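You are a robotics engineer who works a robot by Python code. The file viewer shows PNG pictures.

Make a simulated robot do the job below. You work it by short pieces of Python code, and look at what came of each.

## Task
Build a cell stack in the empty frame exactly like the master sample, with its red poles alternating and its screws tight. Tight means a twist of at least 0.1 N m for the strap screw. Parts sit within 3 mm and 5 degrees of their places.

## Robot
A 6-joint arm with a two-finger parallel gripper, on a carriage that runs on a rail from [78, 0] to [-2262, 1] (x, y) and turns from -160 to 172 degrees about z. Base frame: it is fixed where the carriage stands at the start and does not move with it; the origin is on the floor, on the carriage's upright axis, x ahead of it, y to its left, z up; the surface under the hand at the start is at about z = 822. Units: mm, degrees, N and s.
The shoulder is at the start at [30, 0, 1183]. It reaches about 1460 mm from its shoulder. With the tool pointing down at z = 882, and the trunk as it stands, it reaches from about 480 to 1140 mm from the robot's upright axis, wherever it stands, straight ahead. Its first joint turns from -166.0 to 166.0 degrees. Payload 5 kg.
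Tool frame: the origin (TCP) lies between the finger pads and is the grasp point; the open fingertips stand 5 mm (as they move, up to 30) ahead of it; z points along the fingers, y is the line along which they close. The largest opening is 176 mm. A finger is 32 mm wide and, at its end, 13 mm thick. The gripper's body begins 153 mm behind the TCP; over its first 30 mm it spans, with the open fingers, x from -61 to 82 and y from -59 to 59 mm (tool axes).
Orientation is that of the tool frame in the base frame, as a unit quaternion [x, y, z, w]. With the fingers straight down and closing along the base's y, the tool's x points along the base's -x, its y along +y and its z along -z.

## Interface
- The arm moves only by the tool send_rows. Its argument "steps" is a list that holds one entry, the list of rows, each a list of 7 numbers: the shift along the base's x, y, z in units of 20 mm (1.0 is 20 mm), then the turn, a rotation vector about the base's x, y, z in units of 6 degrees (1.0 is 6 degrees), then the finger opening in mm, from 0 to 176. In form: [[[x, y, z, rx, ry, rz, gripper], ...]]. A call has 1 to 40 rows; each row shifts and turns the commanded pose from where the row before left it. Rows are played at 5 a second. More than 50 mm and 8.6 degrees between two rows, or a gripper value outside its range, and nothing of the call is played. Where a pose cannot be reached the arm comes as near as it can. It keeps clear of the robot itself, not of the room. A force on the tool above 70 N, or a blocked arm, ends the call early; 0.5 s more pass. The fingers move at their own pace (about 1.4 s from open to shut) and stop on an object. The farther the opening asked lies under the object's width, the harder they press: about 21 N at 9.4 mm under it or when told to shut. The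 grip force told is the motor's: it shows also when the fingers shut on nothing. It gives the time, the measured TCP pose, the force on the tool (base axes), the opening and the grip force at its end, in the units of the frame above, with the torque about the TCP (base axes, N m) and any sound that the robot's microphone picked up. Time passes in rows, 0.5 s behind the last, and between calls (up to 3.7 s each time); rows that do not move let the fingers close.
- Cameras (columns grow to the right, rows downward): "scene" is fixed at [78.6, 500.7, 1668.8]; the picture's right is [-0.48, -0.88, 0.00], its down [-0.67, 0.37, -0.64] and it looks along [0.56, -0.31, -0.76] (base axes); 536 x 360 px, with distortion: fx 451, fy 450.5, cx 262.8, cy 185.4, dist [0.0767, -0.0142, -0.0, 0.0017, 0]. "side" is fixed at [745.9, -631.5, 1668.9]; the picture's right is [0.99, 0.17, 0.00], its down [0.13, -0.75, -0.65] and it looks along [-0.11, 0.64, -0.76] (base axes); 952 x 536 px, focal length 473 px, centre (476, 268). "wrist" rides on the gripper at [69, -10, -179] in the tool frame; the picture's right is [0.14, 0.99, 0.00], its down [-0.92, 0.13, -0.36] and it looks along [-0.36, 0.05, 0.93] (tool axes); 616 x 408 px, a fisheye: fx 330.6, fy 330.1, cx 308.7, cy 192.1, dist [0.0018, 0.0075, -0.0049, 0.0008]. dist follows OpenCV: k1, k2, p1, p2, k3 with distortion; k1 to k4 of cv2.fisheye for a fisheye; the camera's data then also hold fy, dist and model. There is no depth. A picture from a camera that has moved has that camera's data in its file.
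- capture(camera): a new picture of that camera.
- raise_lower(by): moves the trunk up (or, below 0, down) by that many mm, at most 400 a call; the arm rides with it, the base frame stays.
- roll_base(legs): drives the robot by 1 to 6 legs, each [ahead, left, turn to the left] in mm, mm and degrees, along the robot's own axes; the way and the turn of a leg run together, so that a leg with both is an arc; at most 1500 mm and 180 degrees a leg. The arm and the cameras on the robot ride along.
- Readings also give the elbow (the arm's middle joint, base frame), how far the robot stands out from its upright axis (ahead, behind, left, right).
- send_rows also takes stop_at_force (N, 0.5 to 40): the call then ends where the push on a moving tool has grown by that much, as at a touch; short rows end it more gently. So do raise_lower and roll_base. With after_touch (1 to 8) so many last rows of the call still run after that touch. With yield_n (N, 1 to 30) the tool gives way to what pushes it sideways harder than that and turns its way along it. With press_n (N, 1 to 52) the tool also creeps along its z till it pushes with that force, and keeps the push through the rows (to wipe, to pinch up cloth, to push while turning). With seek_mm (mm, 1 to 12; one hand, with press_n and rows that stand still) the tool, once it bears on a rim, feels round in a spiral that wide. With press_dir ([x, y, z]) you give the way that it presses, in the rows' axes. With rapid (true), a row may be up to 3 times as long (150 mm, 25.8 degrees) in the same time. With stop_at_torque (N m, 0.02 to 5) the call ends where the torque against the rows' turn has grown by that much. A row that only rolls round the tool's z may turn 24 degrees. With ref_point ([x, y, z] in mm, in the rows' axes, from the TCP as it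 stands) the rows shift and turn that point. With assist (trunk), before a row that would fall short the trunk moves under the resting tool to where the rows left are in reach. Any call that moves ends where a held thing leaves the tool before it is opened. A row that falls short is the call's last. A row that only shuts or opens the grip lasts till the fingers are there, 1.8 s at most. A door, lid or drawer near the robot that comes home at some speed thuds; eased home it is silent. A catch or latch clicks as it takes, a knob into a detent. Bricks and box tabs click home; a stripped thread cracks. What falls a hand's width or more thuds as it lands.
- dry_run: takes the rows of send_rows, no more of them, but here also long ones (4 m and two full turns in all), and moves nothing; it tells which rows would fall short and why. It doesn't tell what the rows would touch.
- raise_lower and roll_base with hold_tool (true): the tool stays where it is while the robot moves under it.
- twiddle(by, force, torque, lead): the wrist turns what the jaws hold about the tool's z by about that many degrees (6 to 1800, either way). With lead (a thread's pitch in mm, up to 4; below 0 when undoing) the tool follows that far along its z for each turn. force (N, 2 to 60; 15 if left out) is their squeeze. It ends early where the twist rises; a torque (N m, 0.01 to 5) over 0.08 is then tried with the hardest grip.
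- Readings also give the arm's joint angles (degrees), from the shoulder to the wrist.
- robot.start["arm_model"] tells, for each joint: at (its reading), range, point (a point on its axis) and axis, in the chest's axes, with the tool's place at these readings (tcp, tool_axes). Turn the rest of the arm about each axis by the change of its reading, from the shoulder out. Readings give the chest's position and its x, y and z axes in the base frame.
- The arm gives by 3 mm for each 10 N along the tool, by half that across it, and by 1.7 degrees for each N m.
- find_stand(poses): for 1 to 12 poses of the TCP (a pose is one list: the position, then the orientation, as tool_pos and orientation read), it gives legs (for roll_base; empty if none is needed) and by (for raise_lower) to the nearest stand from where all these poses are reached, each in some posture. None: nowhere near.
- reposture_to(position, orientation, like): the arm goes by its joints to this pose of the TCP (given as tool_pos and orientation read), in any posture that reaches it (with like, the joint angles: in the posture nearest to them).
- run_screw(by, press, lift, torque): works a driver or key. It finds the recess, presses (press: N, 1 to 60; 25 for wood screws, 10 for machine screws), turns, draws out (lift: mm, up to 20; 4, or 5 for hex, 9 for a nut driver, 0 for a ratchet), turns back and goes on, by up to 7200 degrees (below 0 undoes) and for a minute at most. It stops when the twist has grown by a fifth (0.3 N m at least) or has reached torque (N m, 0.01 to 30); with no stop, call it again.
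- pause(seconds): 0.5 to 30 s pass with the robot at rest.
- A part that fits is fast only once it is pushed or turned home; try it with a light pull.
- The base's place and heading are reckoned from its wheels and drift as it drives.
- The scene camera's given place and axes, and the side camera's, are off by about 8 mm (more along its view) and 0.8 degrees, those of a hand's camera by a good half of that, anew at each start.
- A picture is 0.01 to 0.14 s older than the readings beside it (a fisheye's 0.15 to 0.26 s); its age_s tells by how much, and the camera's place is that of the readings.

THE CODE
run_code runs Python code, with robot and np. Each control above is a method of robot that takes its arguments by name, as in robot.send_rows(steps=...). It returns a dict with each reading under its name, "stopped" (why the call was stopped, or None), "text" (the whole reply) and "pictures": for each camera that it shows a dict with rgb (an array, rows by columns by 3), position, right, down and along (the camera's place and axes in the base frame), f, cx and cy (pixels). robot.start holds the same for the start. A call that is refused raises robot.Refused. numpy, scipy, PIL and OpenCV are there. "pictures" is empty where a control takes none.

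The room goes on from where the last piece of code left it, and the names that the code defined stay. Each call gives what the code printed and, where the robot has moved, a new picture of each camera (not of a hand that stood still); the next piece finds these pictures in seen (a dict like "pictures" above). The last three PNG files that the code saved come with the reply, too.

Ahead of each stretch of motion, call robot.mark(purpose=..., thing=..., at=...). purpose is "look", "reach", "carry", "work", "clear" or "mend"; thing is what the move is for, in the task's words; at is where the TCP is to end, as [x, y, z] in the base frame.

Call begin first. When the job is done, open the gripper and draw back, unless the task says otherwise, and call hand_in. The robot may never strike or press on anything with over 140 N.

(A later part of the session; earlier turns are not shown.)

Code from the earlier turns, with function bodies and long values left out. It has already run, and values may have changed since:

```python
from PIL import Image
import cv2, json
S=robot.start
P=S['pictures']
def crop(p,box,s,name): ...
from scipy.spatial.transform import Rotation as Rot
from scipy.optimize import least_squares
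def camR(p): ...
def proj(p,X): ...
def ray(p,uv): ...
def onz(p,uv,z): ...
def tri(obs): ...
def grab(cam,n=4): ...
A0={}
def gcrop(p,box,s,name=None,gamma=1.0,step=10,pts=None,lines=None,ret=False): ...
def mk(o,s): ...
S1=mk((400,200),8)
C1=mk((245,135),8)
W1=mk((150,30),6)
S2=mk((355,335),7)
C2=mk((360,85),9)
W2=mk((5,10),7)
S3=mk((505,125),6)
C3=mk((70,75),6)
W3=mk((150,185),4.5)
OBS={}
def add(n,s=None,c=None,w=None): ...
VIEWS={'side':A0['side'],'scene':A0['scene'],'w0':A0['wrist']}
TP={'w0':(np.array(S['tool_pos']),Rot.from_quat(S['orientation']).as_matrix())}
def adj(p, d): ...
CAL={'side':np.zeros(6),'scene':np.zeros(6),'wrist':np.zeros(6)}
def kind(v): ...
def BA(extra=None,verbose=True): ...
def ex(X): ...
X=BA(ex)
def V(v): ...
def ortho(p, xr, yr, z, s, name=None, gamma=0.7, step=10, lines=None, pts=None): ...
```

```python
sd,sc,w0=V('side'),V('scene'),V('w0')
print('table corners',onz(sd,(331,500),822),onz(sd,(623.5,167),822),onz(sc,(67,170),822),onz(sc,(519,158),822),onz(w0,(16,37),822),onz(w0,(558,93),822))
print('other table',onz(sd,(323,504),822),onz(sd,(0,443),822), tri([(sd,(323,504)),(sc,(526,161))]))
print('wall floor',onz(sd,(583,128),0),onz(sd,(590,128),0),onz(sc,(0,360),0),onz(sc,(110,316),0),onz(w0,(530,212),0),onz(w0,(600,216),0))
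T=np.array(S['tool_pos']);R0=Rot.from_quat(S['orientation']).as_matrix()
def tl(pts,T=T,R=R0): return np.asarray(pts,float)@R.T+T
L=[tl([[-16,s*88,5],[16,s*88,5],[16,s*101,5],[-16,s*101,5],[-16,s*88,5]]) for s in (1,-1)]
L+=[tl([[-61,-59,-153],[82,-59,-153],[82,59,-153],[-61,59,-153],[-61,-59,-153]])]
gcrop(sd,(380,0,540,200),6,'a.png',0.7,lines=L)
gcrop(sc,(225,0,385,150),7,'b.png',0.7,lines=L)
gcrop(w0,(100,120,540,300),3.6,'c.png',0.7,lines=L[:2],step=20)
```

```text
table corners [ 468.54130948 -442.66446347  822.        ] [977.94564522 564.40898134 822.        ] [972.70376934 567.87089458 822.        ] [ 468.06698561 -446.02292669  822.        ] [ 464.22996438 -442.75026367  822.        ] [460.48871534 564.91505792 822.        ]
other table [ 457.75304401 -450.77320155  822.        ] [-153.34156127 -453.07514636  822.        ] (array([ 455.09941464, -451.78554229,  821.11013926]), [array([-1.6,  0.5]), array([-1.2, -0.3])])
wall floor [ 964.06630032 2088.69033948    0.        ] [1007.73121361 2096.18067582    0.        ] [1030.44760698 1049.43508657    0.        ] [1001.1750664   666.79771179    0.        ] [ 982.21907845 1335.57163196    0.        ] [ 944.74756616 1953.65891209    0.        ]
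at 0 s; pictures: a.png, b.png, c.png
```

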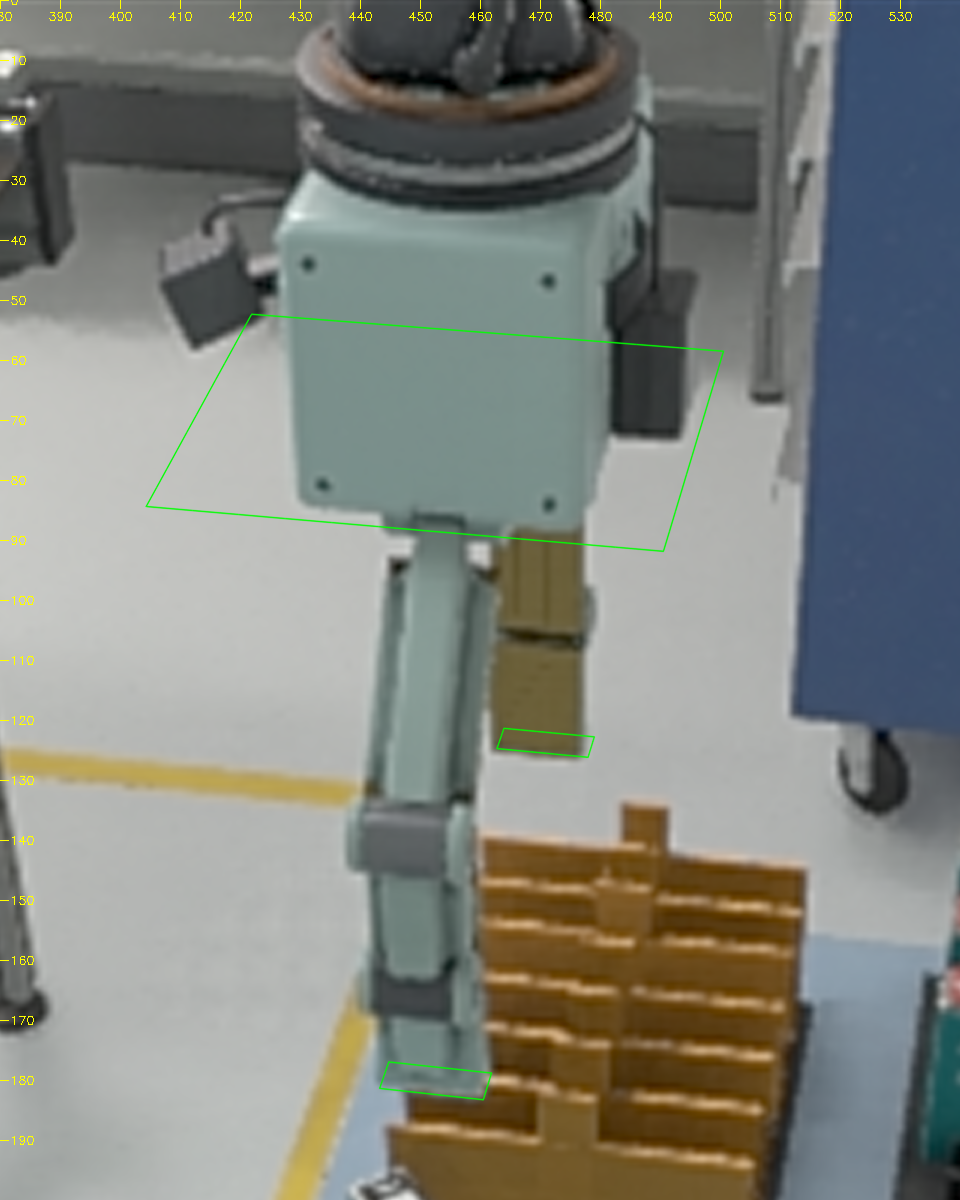

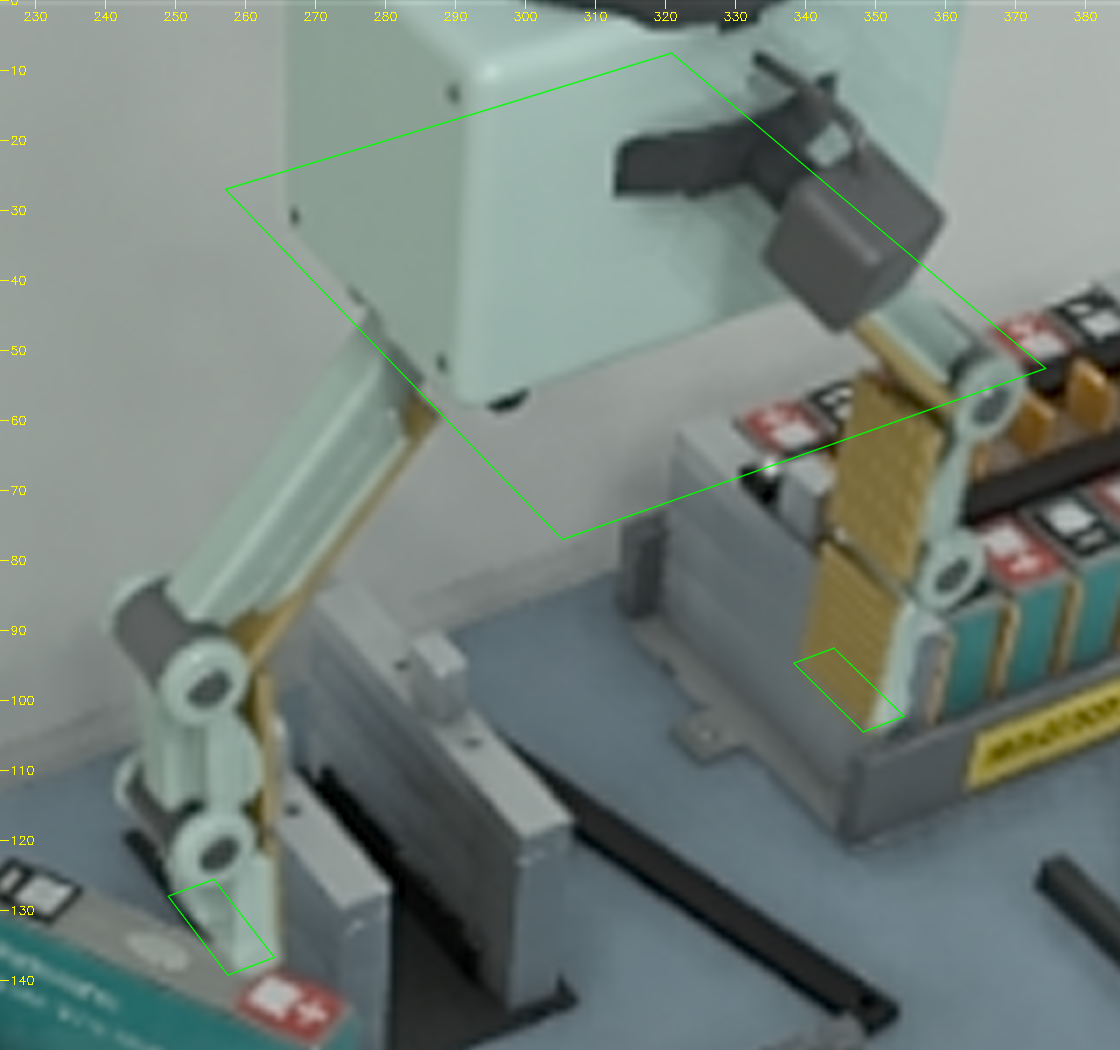

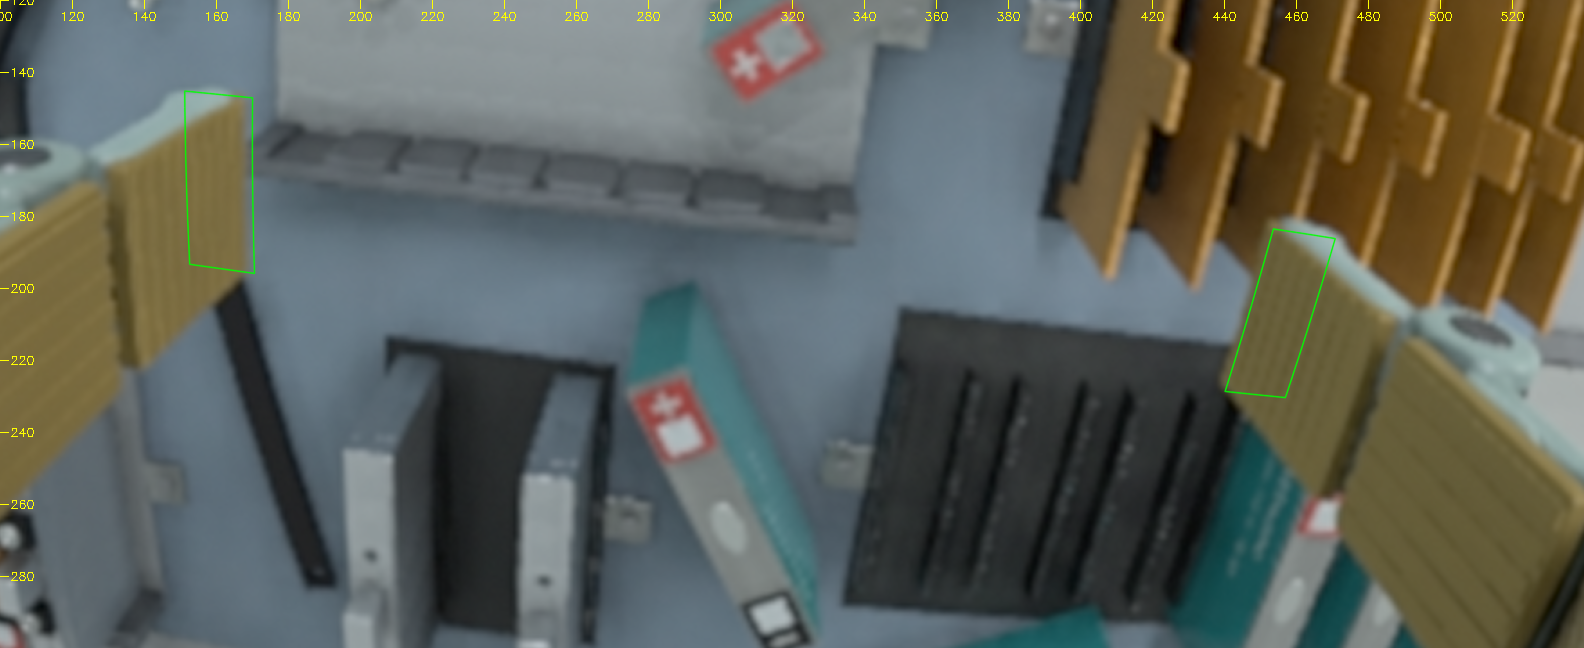

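```python
from scipy.spatial.transform import Slerp
def Ryaw(a):  # fingers down; a=0 is the start orientation (tool x = -X, tool y = +Y)
    return Rot.from_euler('z',a,degrees=True).as_matrix()@np.diag([-1.,1,-1])
ST={'pos':np.array(S['tool_pos'],float),'R':Ryaw(0),'g':176.,'r':S}
LOG=[]
def meas(r=None):
    r=r or ST['r']; return np.array(r['tool_pos'],float),Rot.from_quat(r['orientation']).as_matrix()
def rep(r,tag=''):
    p,R=meas(r); e=Rot.from_matrix(R@ST['R'].T).as_rotvec(degrees=True)
    print(tag,'t',r['clock'],'pos',p,'err',(p-ST['pos']).round(1),'rerr',e.round(2),'F',r['force'],'T',r['torque'],'w',r['width'],'gf',r['gripper_force'],'stop',r['stopped'],{k:r[k] for k in r if 'sound' in k or 'heard' in k})
def plan(wps,v=45.,w=8.0,blend=25.,p0=None,R0=None,g0=None,ease=True):
    """wps: list of (pos,R or None,grip or None). Returns poses along a rounded path."""
    P=[np.array(ST['pos'] if p0 is None else p0,float)];Rs=[ST['R'] if R0 is None else R0];G=[ST['g'] if g0 is None else g0]
    for wp in wps:
        P.append(np.array(wp[0],float));Rs.append(wp[1] if len(wp)>1 and wp[1] is not None else Rs[-1]);G.append(wp[2] if len(wp)>2 and wp[2] is not None else G[-1])
    P=np.array(P); n=len(P)-1
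    vs=[(wp[3] if len(wp)>3 and wp[3] else v) for wp in wps]
    ang=[np.degrees(Rot.from_matrix(Rs[i+1]@Rs[i].T).magnitude()) for i in range(n)]
    d=np.linalg.norm(np.diff(P,axis=0),axis=1)
    dur=np.maximum(np.maximum(d/np.array(vs),np.array(ang)/w),1e-3); tk=np.r_[0,np.cumsum(dur)]
    sl=Slerp(tk,Rot.from_matrix(np.array(Rs)))
    def pos(t):
        q=np.array([np.interp(t,tk,P[:,j]) for j in range(3)])
        for i in range(1,n):
            if d[i-1]<1e-6 or d[i]<1e-6: continue
            b=min(blend,d[i-1]*.45,d[i]*.45); ta=tk[i]-dur[i-1]*b/d[i-1]; tb=tk[i]+dur[i]*b/d[i]
            if ta<t<tb:
                u=0.5*(t-ta)/(tk[i]-ta) if t<tk[i] else 0.5+0.5*(t-tk[i])/(tb-tk[i])
                a=P[i]+(P[i-1]-P[i])*b/d[i-1]; c=P[i]+(P[i+1]-P[i])*b/d[i]
                q=(1-u)**2*a+2*u*(1-u)*P[i]+u*u*c
        return q
    Tt=tk[-1]
    if ease and Tt>1.5:
        N=int(np.ceil(Tt+1.1)); wt=np.ones(N); wt[0]=.55; wt[-1]=.35
    else:
        N=int(np.ceil(Tt-1e-6)); wt=np.ones(max(N,1))
    ts=np.minimum(np.cumsum(wt)/wt.sum()*Tt,Tt)
    out=[]
    for t in ts:
        i=min(np.searchsorted(tk,t-1e-9)-1,n-1); i=max(i,0)
        out.append((pos(t),sl([t]).as_matrix()[0],G[i+1]))
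    return out
def torows(poses,p0=None,R0=None):
    p=ST['pos'] if p0 is None else p0; R=ST['R'] if R0 is None else R0; rows=[]
    for q,Q,g in poses:
        rows.append([float(x) for x in (q-p)/20]+[float(x) for x in Rot.from_matrix(Q@R.T).as_rotvec(degrees=True)/6]+[float(g)]); p,R=q,Q
    return rows
def play(poses,quiet=False,**kw):
    for i in range(0,len(poses),40):
        ch=poses[i:i+40]; r=robot.send_rows(steps=[torows(ch)],**kw); ST['r']=r; LOG.append(r['text'])
        ST['pos'],ST['R'],ST['g']=np.array(ch[-1][0]),ch[-1][1],ch[-1][2]
        if not quiet: rep(r)
        if r['stopped']:
            print('STOPPED:',r['stopped']); ST['pos'],ST['R']=meas(r); break
    return r
def go(*wps,v=45.,w=8.0,blend=25.,hold=0,quiet=False,ease=True,**kw):
    ps=plan(list(wps),v,w,blend,ease=ease); ps+=[ps[-1]]*hold
    return play(ps,quiet,**kw)
def grip(g,n=1,**kw): return play([(ST['pos'],ST['R'],g)]*n,**kw)
def mark(p,t,at): robot.mark(purpose=p,thing=t,at=[float(x) for x in at])
def look(name,n=3,cams=('wrist',)):
    for c in cams:
        p,_=grab(c,n); nm=name if c=='wrist' else c+name[1:]
        VIEWS[nm]=p
    TP[name]=meas(); return V(name)
mark('reach','screw in the frame',[601.4,-14.2,866])
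r=go(([601.4,-14.2,950],Ryaw(0),30))
print(r['text'])
w=look('w1',4,('wrist','side','scene'))
ortho(w,(490,700),(-90,220),866,5,'a.png');
gcrop(w,(220,110,400,290),6,'b.png',0.7)
```

```text
t 1.9 pos [599.2 -14.  946.5] err [-2.2  0.2 -3.5] rerr [-0.11  0.    0.23] F [0.2, 0.4, -0.2] T [0.01, -0.02, -0.02] w 30.3 gf 0.0 stop None {}
clock: 1.9
tool_pos: [599.2, -14.0, 946.5]
orientation: [-0.002, 1.0, -0.001, 0.0]
force: [0.2, 0.4, -0.2]
torque: [0.01, -0.02, -0.02]
width: 30.3
gripper_force: 0.0
joint angles: [1.6, 31.6, 0.0, 130.0, 0.1, 18.4, -1.9]
elbow: [408.8, -10.9, 1710.0]
joints allow a turn about the tool's z of: [170.0, -170.0]
trunk travel left (down, up): [-150.0, 200.0]
robot x, y, heading: [-1.3, 0.7, -0.1]
stands out: [661.0, 2492.0, 347.0, 247.0]
chest position: [0.1, -0.7, 1183.8]
chest axes: [[1.0, 0.0001, 0.0001], [-0.0001, 1.0, -0.0001], [-0.0001, 0.0001, 1.0]]
at 2 s; pictures: scene, wrist, side, a.png, b.png
```

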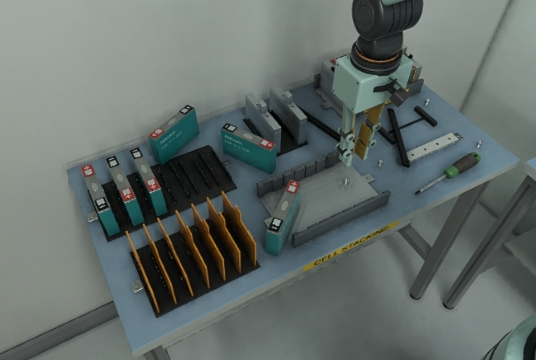

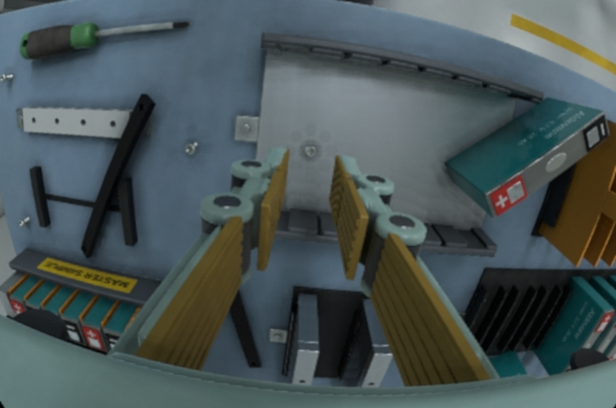

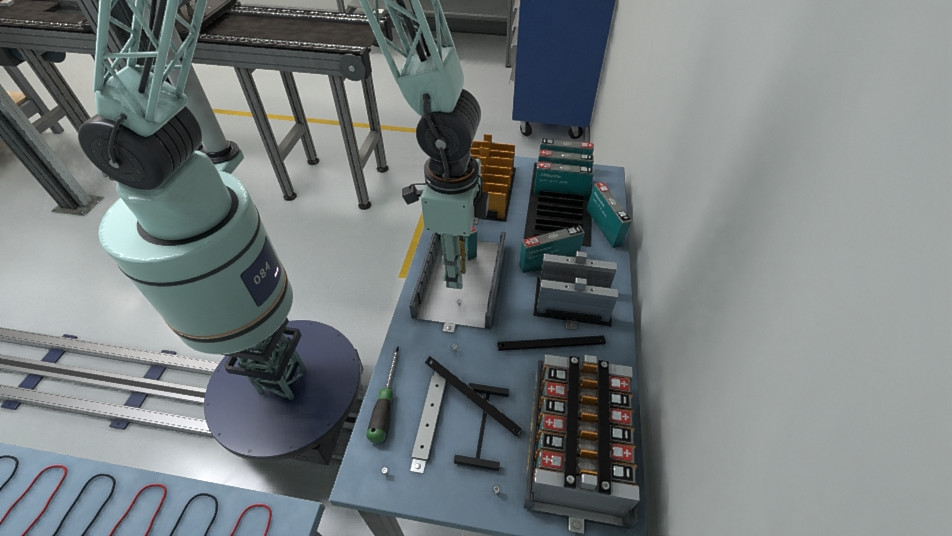

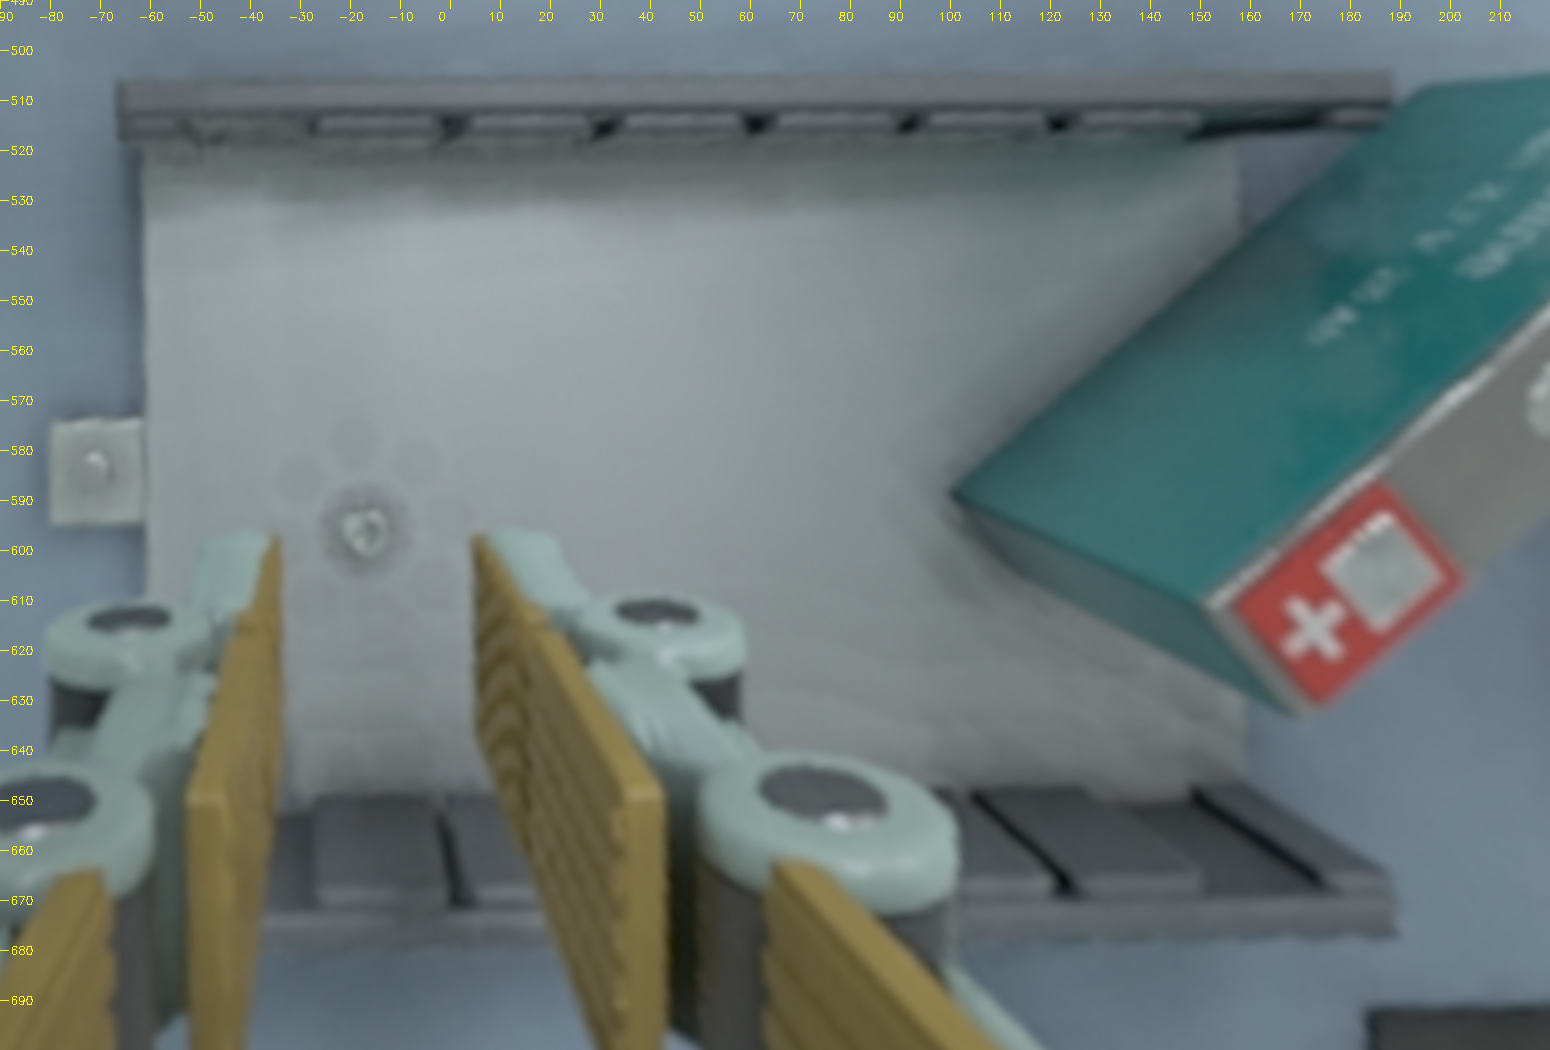

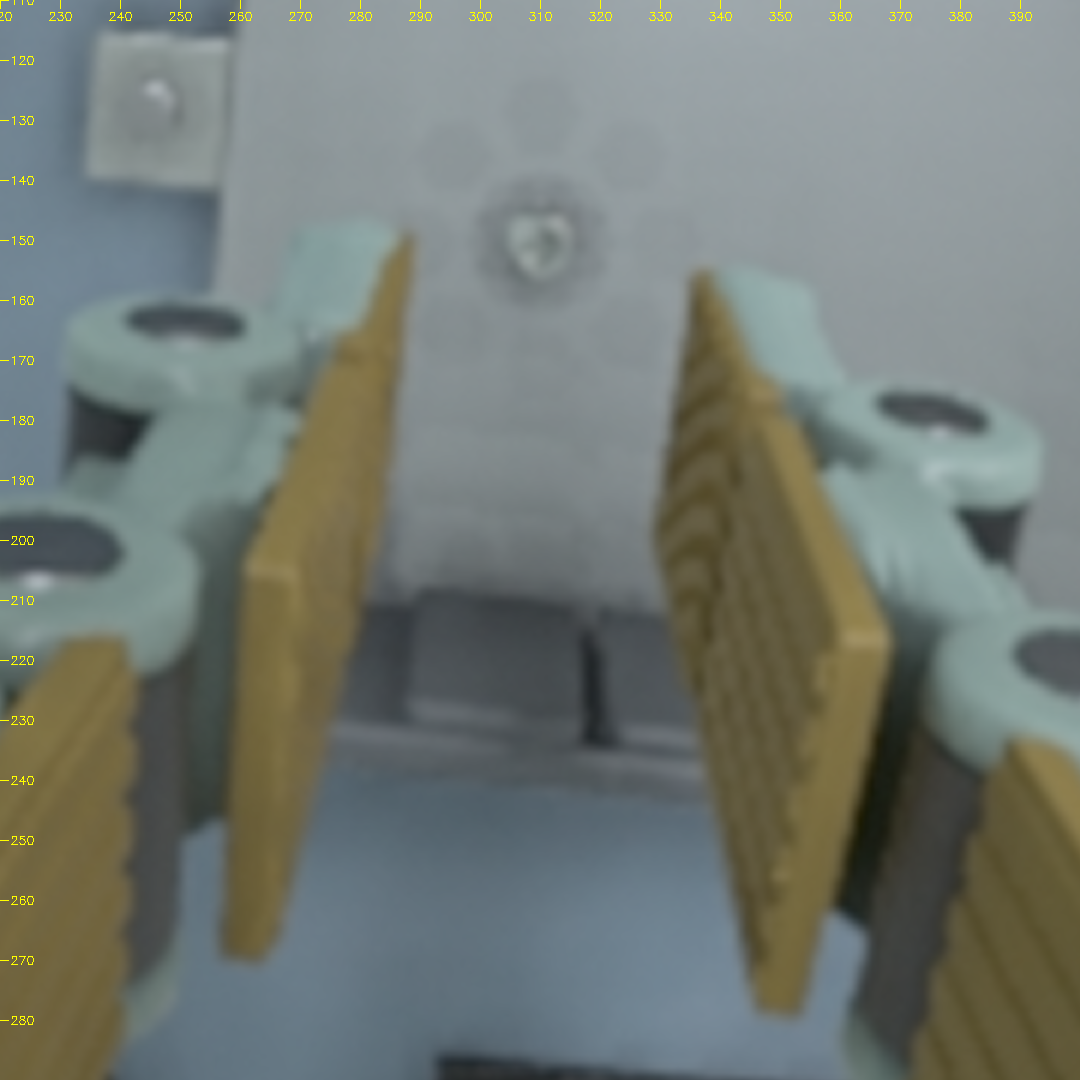

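```python
MT=R0.T@(VIEWS['w0']['position']-T); MR=camR(VIEWS['w0'])@R0
print(MT,MR)
def toolfromcam(p):
    R=camR(p).T@MR; return p['position']-R@MT,R
t1,R1=toolfromcam(VIEWS['w1']); print(t1,Rot.from_matrix(R1@Ryaw(0).T).as_rotvec(degrees=True), toolfromcam(seen['wrist'])[0])
w=V('w1')
pts=proj(w,np.array(list(X.values())))
gcrop(w,(0,10,260,260),6,'a.png',0.7,pts=pts)
L=[tl([[-16,s*15.15,z],[16,s*15.15,z],[16,s*28,z],[-16,s*28,z],[-16,s*15.15,z]],t1,R1) for s in (1,-1) for z in (30,)]
gcrop(V('side1'),(425,225,485,310),12,'b.png',0.7,lines=L)
gcrop(V('scene1'),(325,100,395,195),12,'c.png',0.7,lines=L)
```

```text
[  69.4  -10.2 -177.8] [[ 0.13776754  0.99046344 -0.00151182]
 [-0.92300575  0.12783061 -0.36293213]
 [-0.35927775  0.05139568  0.93181435]]
[600.01867476 -15.43718145 949.70516117] [-0.12455315 -0.02253068  0.28836025] [600.01867476 -15.43718145 949.70516117]
at 2 s; pictures: a.png, b.png, c.png
```

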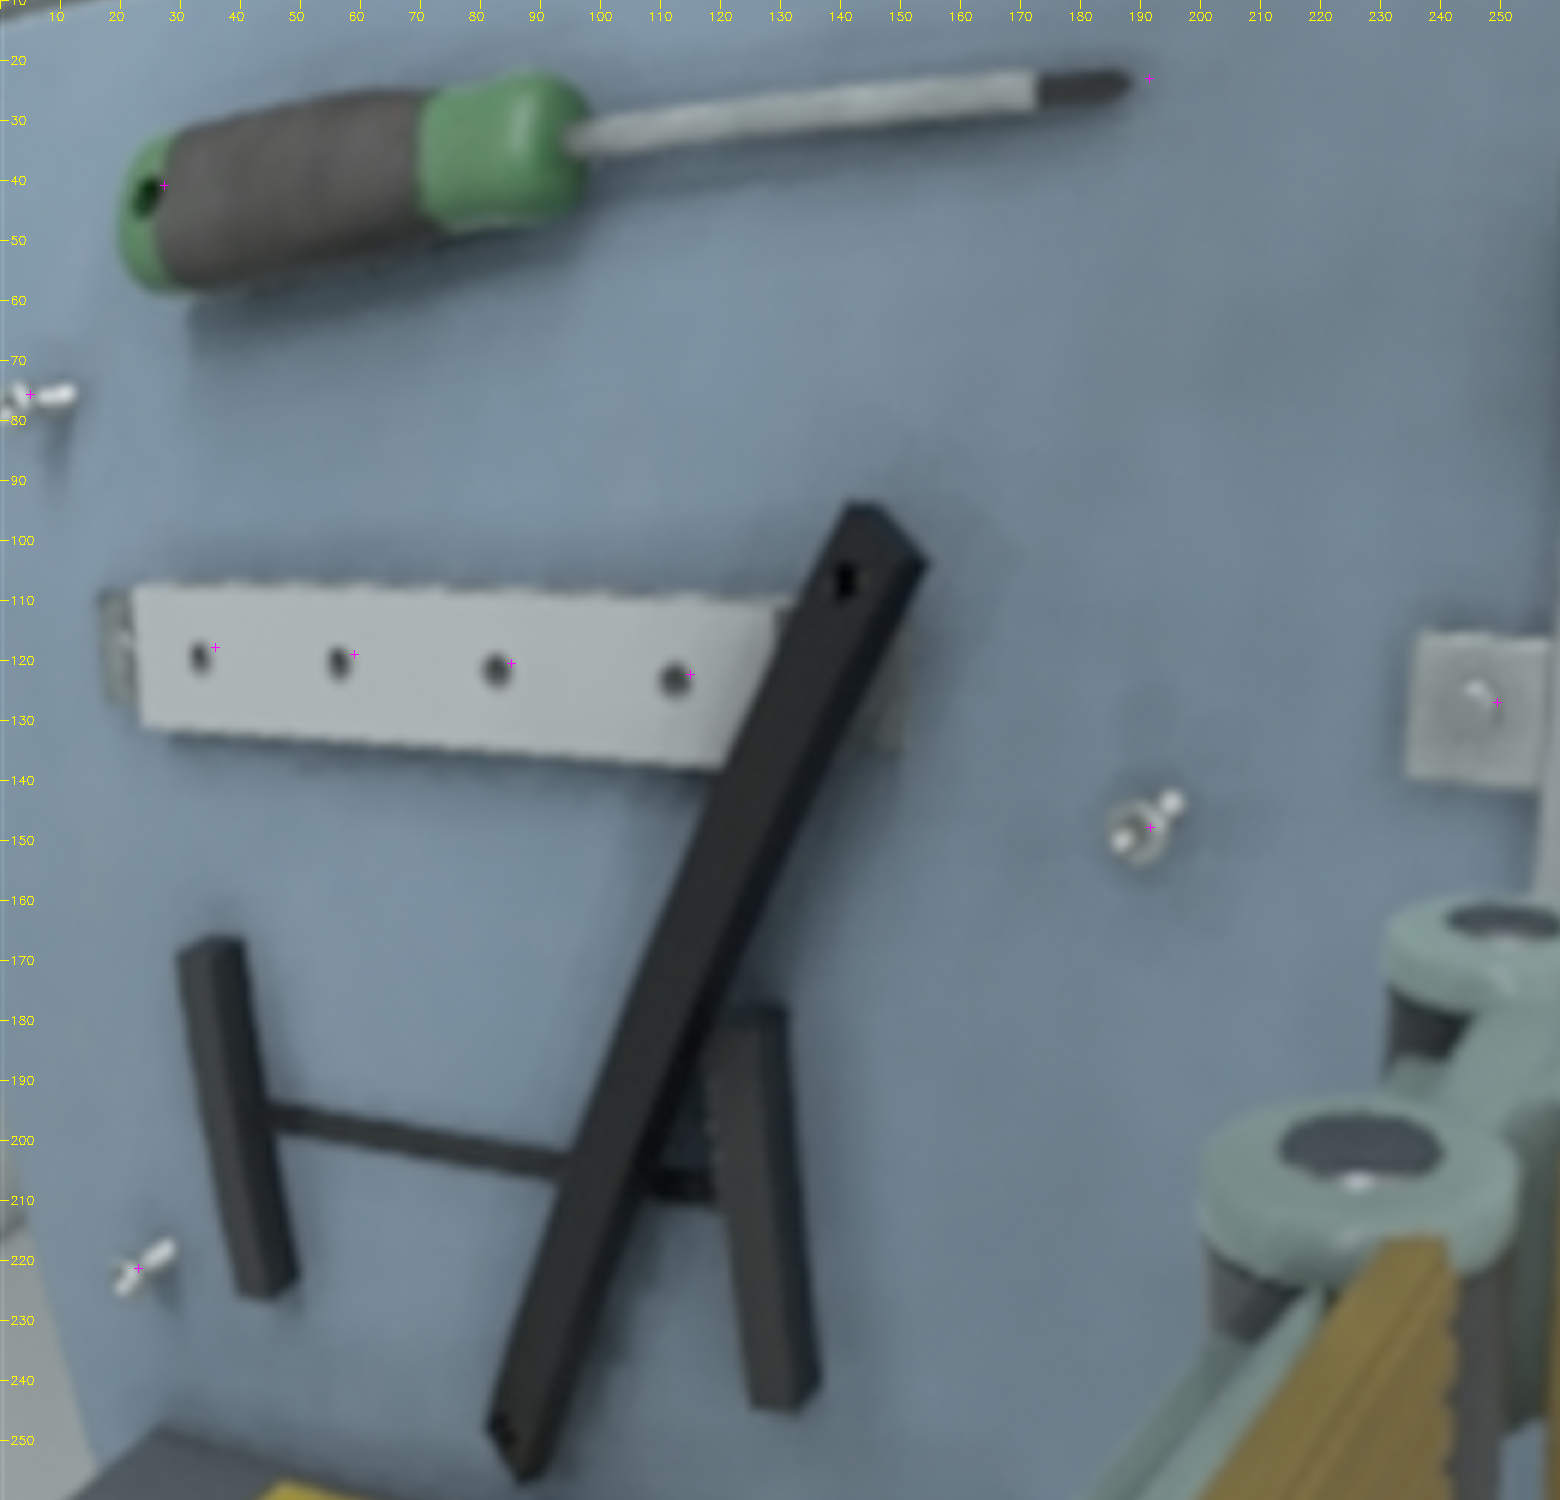

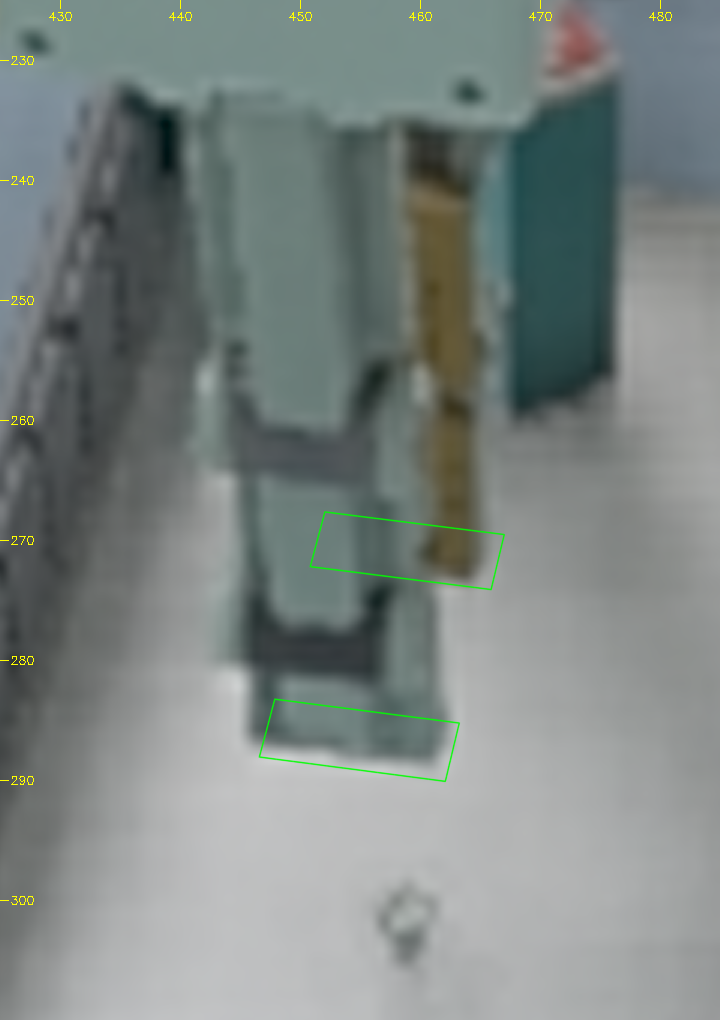

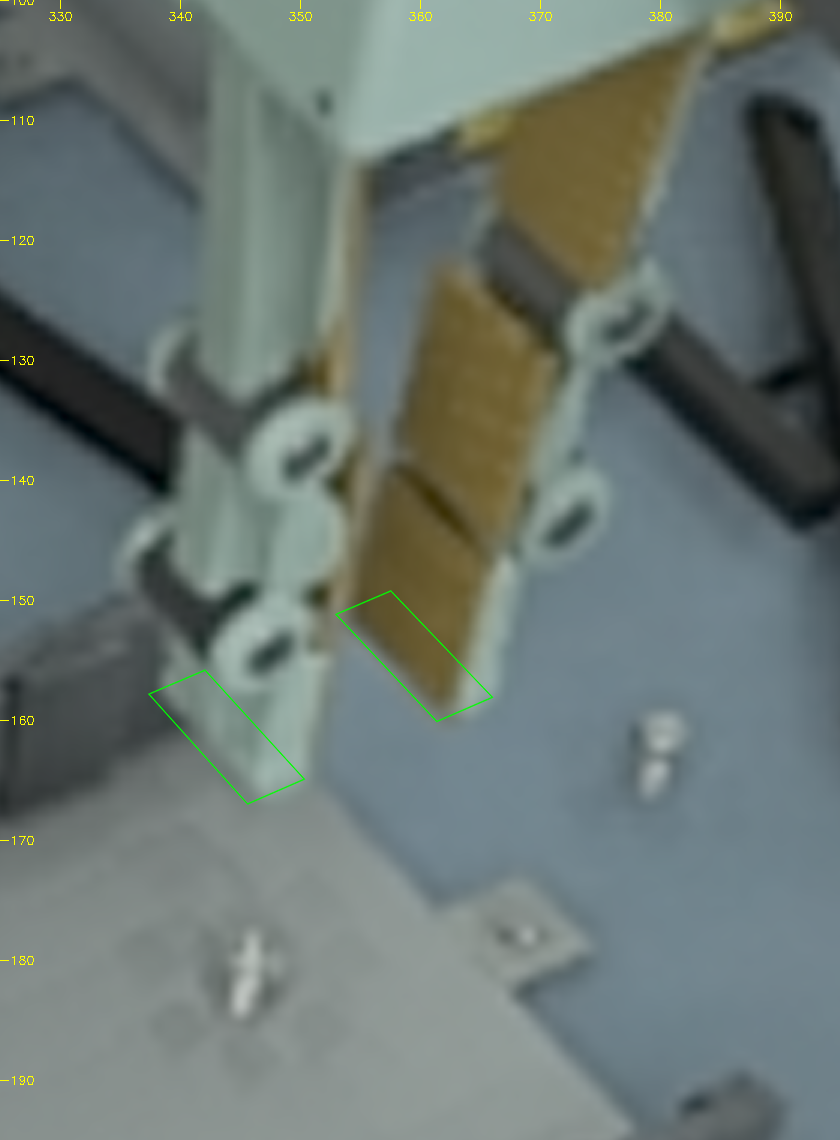

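```python
r=ST['r']; print(r['pictures'].keys())
if 'wrist' in r['pictures']:
    p=r['pictures']['wrist']; t,R=meas(r); print(R.T@(p['position']-t), p['position'],p['age_s'])
print(VIEWS['w1']['position'],seen['wrist']['position'],P['wrist']['position'],VIEWS['w0']['position'])
am=S['arm_model']
def FK(q,r=None):
    r=r or ST['r']
    Tm=np.array(am['tcp'],float); Rm=np.array(am['tool_axes'],float).T
    for i in range(6,-1,-1):
        ax=np.array(am['axis'][i],float)
        if np.linalg.norm(ax)<.5: continue
        Q=Rot.from_rotvec(ax/np.linalg.norm(ax)*np.radians(q[i]-am['at'][i])).as_matrix(); c=np.array(am['point'][i])
        Tm=c+Q@(Tm-c); Rm=Q@Rm
    C=np.array(r['chest axes']).T
    return np.array(r['chest position'])+C@Tm,C@Rm
print(FK(r['joint angles'])[0], FK(S['joint angles'],S)[0])
r2=robot.pause(seconds=0.5); print(r2['text']); print(FK(r2['joint angles'],r2)[0])
print(robot.capture(camera='wrist')['pictures']['wrist']['position'])
```

```text
dict_keys([])
[ 530.6  -25.6 1127.5] [ 530.6  -25.6 1127.5] [ 516.8  129.4 1308.4] [ 516.8  129.4 1308.4]
[599.71348237 -16.35808627 948.36727383] [ 586.95060707  138.03122275 1129.91843152]
clock: 2.4
tool_pos: [599.3, -13.7, 946.6]
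orientation: [-0.002, 1.0, -0.003, 0.001]
force: [0.6, -0.8, 0.4]
mean force: [-0.31, -0.1, -0.26]
torque: [-0.01, -0.02, -0.01]
width: 30.3
gripper_force: 0.0
joint angles: [1.4, 31.6, 0.0, 130.1, -0.8, 18.2, -0.8]
elbow: [407.9, -9.9, 1710.3]
trunk travel left (down, up): [-150.0, 200.0]
robot x, y, heading: [-1.3, 0.7, -0.1]
stands out: [660.0, 2492.0, 346.0, 247.0]
chest position: [0.3, -0.8, 1183.8]
chest axes: [[1.0, 0.0, 0.0], [0.0, 1.0, 0.0], [0.0, 0.0, 1.0]]
[599.73671041 -16.13770613 947.97607228]
[ 530.   -23.9 1127.8]
at 2 s; pictures: scene, wrist, side
```

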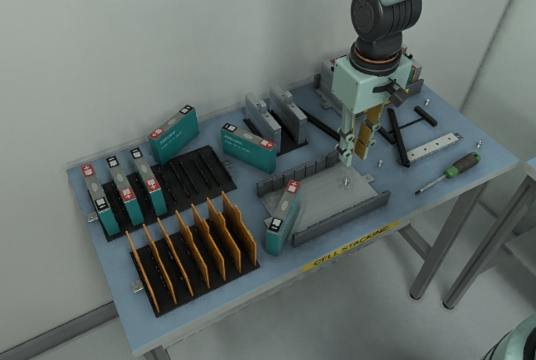

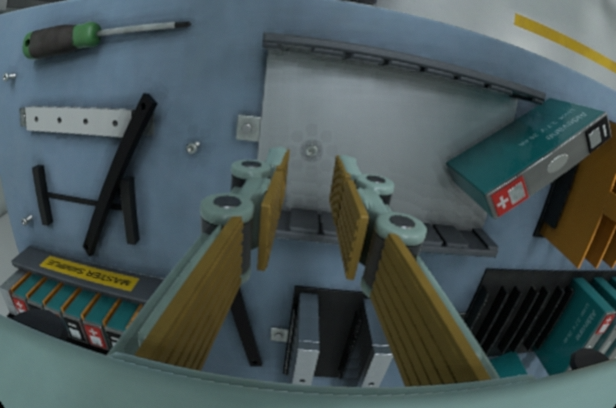

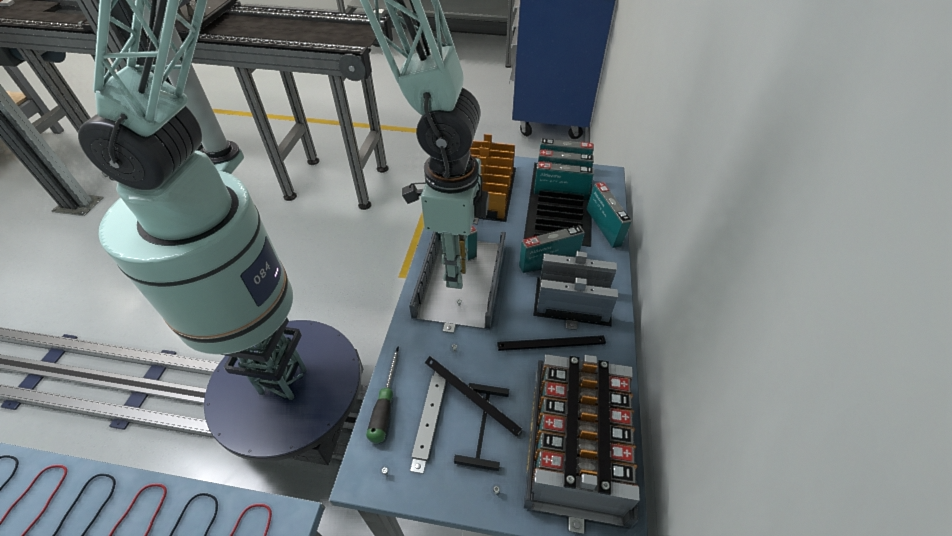

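```python
ST['r']=r2
w=look('w1',4,('wrist','side','scene'))
a=gcrop(w0,(135,135,185,235),9,None,0.7,ret=True); b=gcrop(w0,(425,170,475,270),9,None,0.7,ret=True)
Image.fromarray(np.hstack([a,b])).save('a.png')
gcrop(w,(225,110,365,225),10,'b.png',0.7)
gcrop(w,(0,10,260,260),6,'c.png',0.7,pts=proj(w,np.array(list(X.values()))))
print(VIEWS['w1']['position'],VIEWS['w1']['right'],VIEWS['w1']['age_s'])
```

```text
[ 530.   -23.9 1127.8] [-0.1427  0.9898 -0.0036] 0.208
at 2 s; pictures: a.png, b.png, c.png
```

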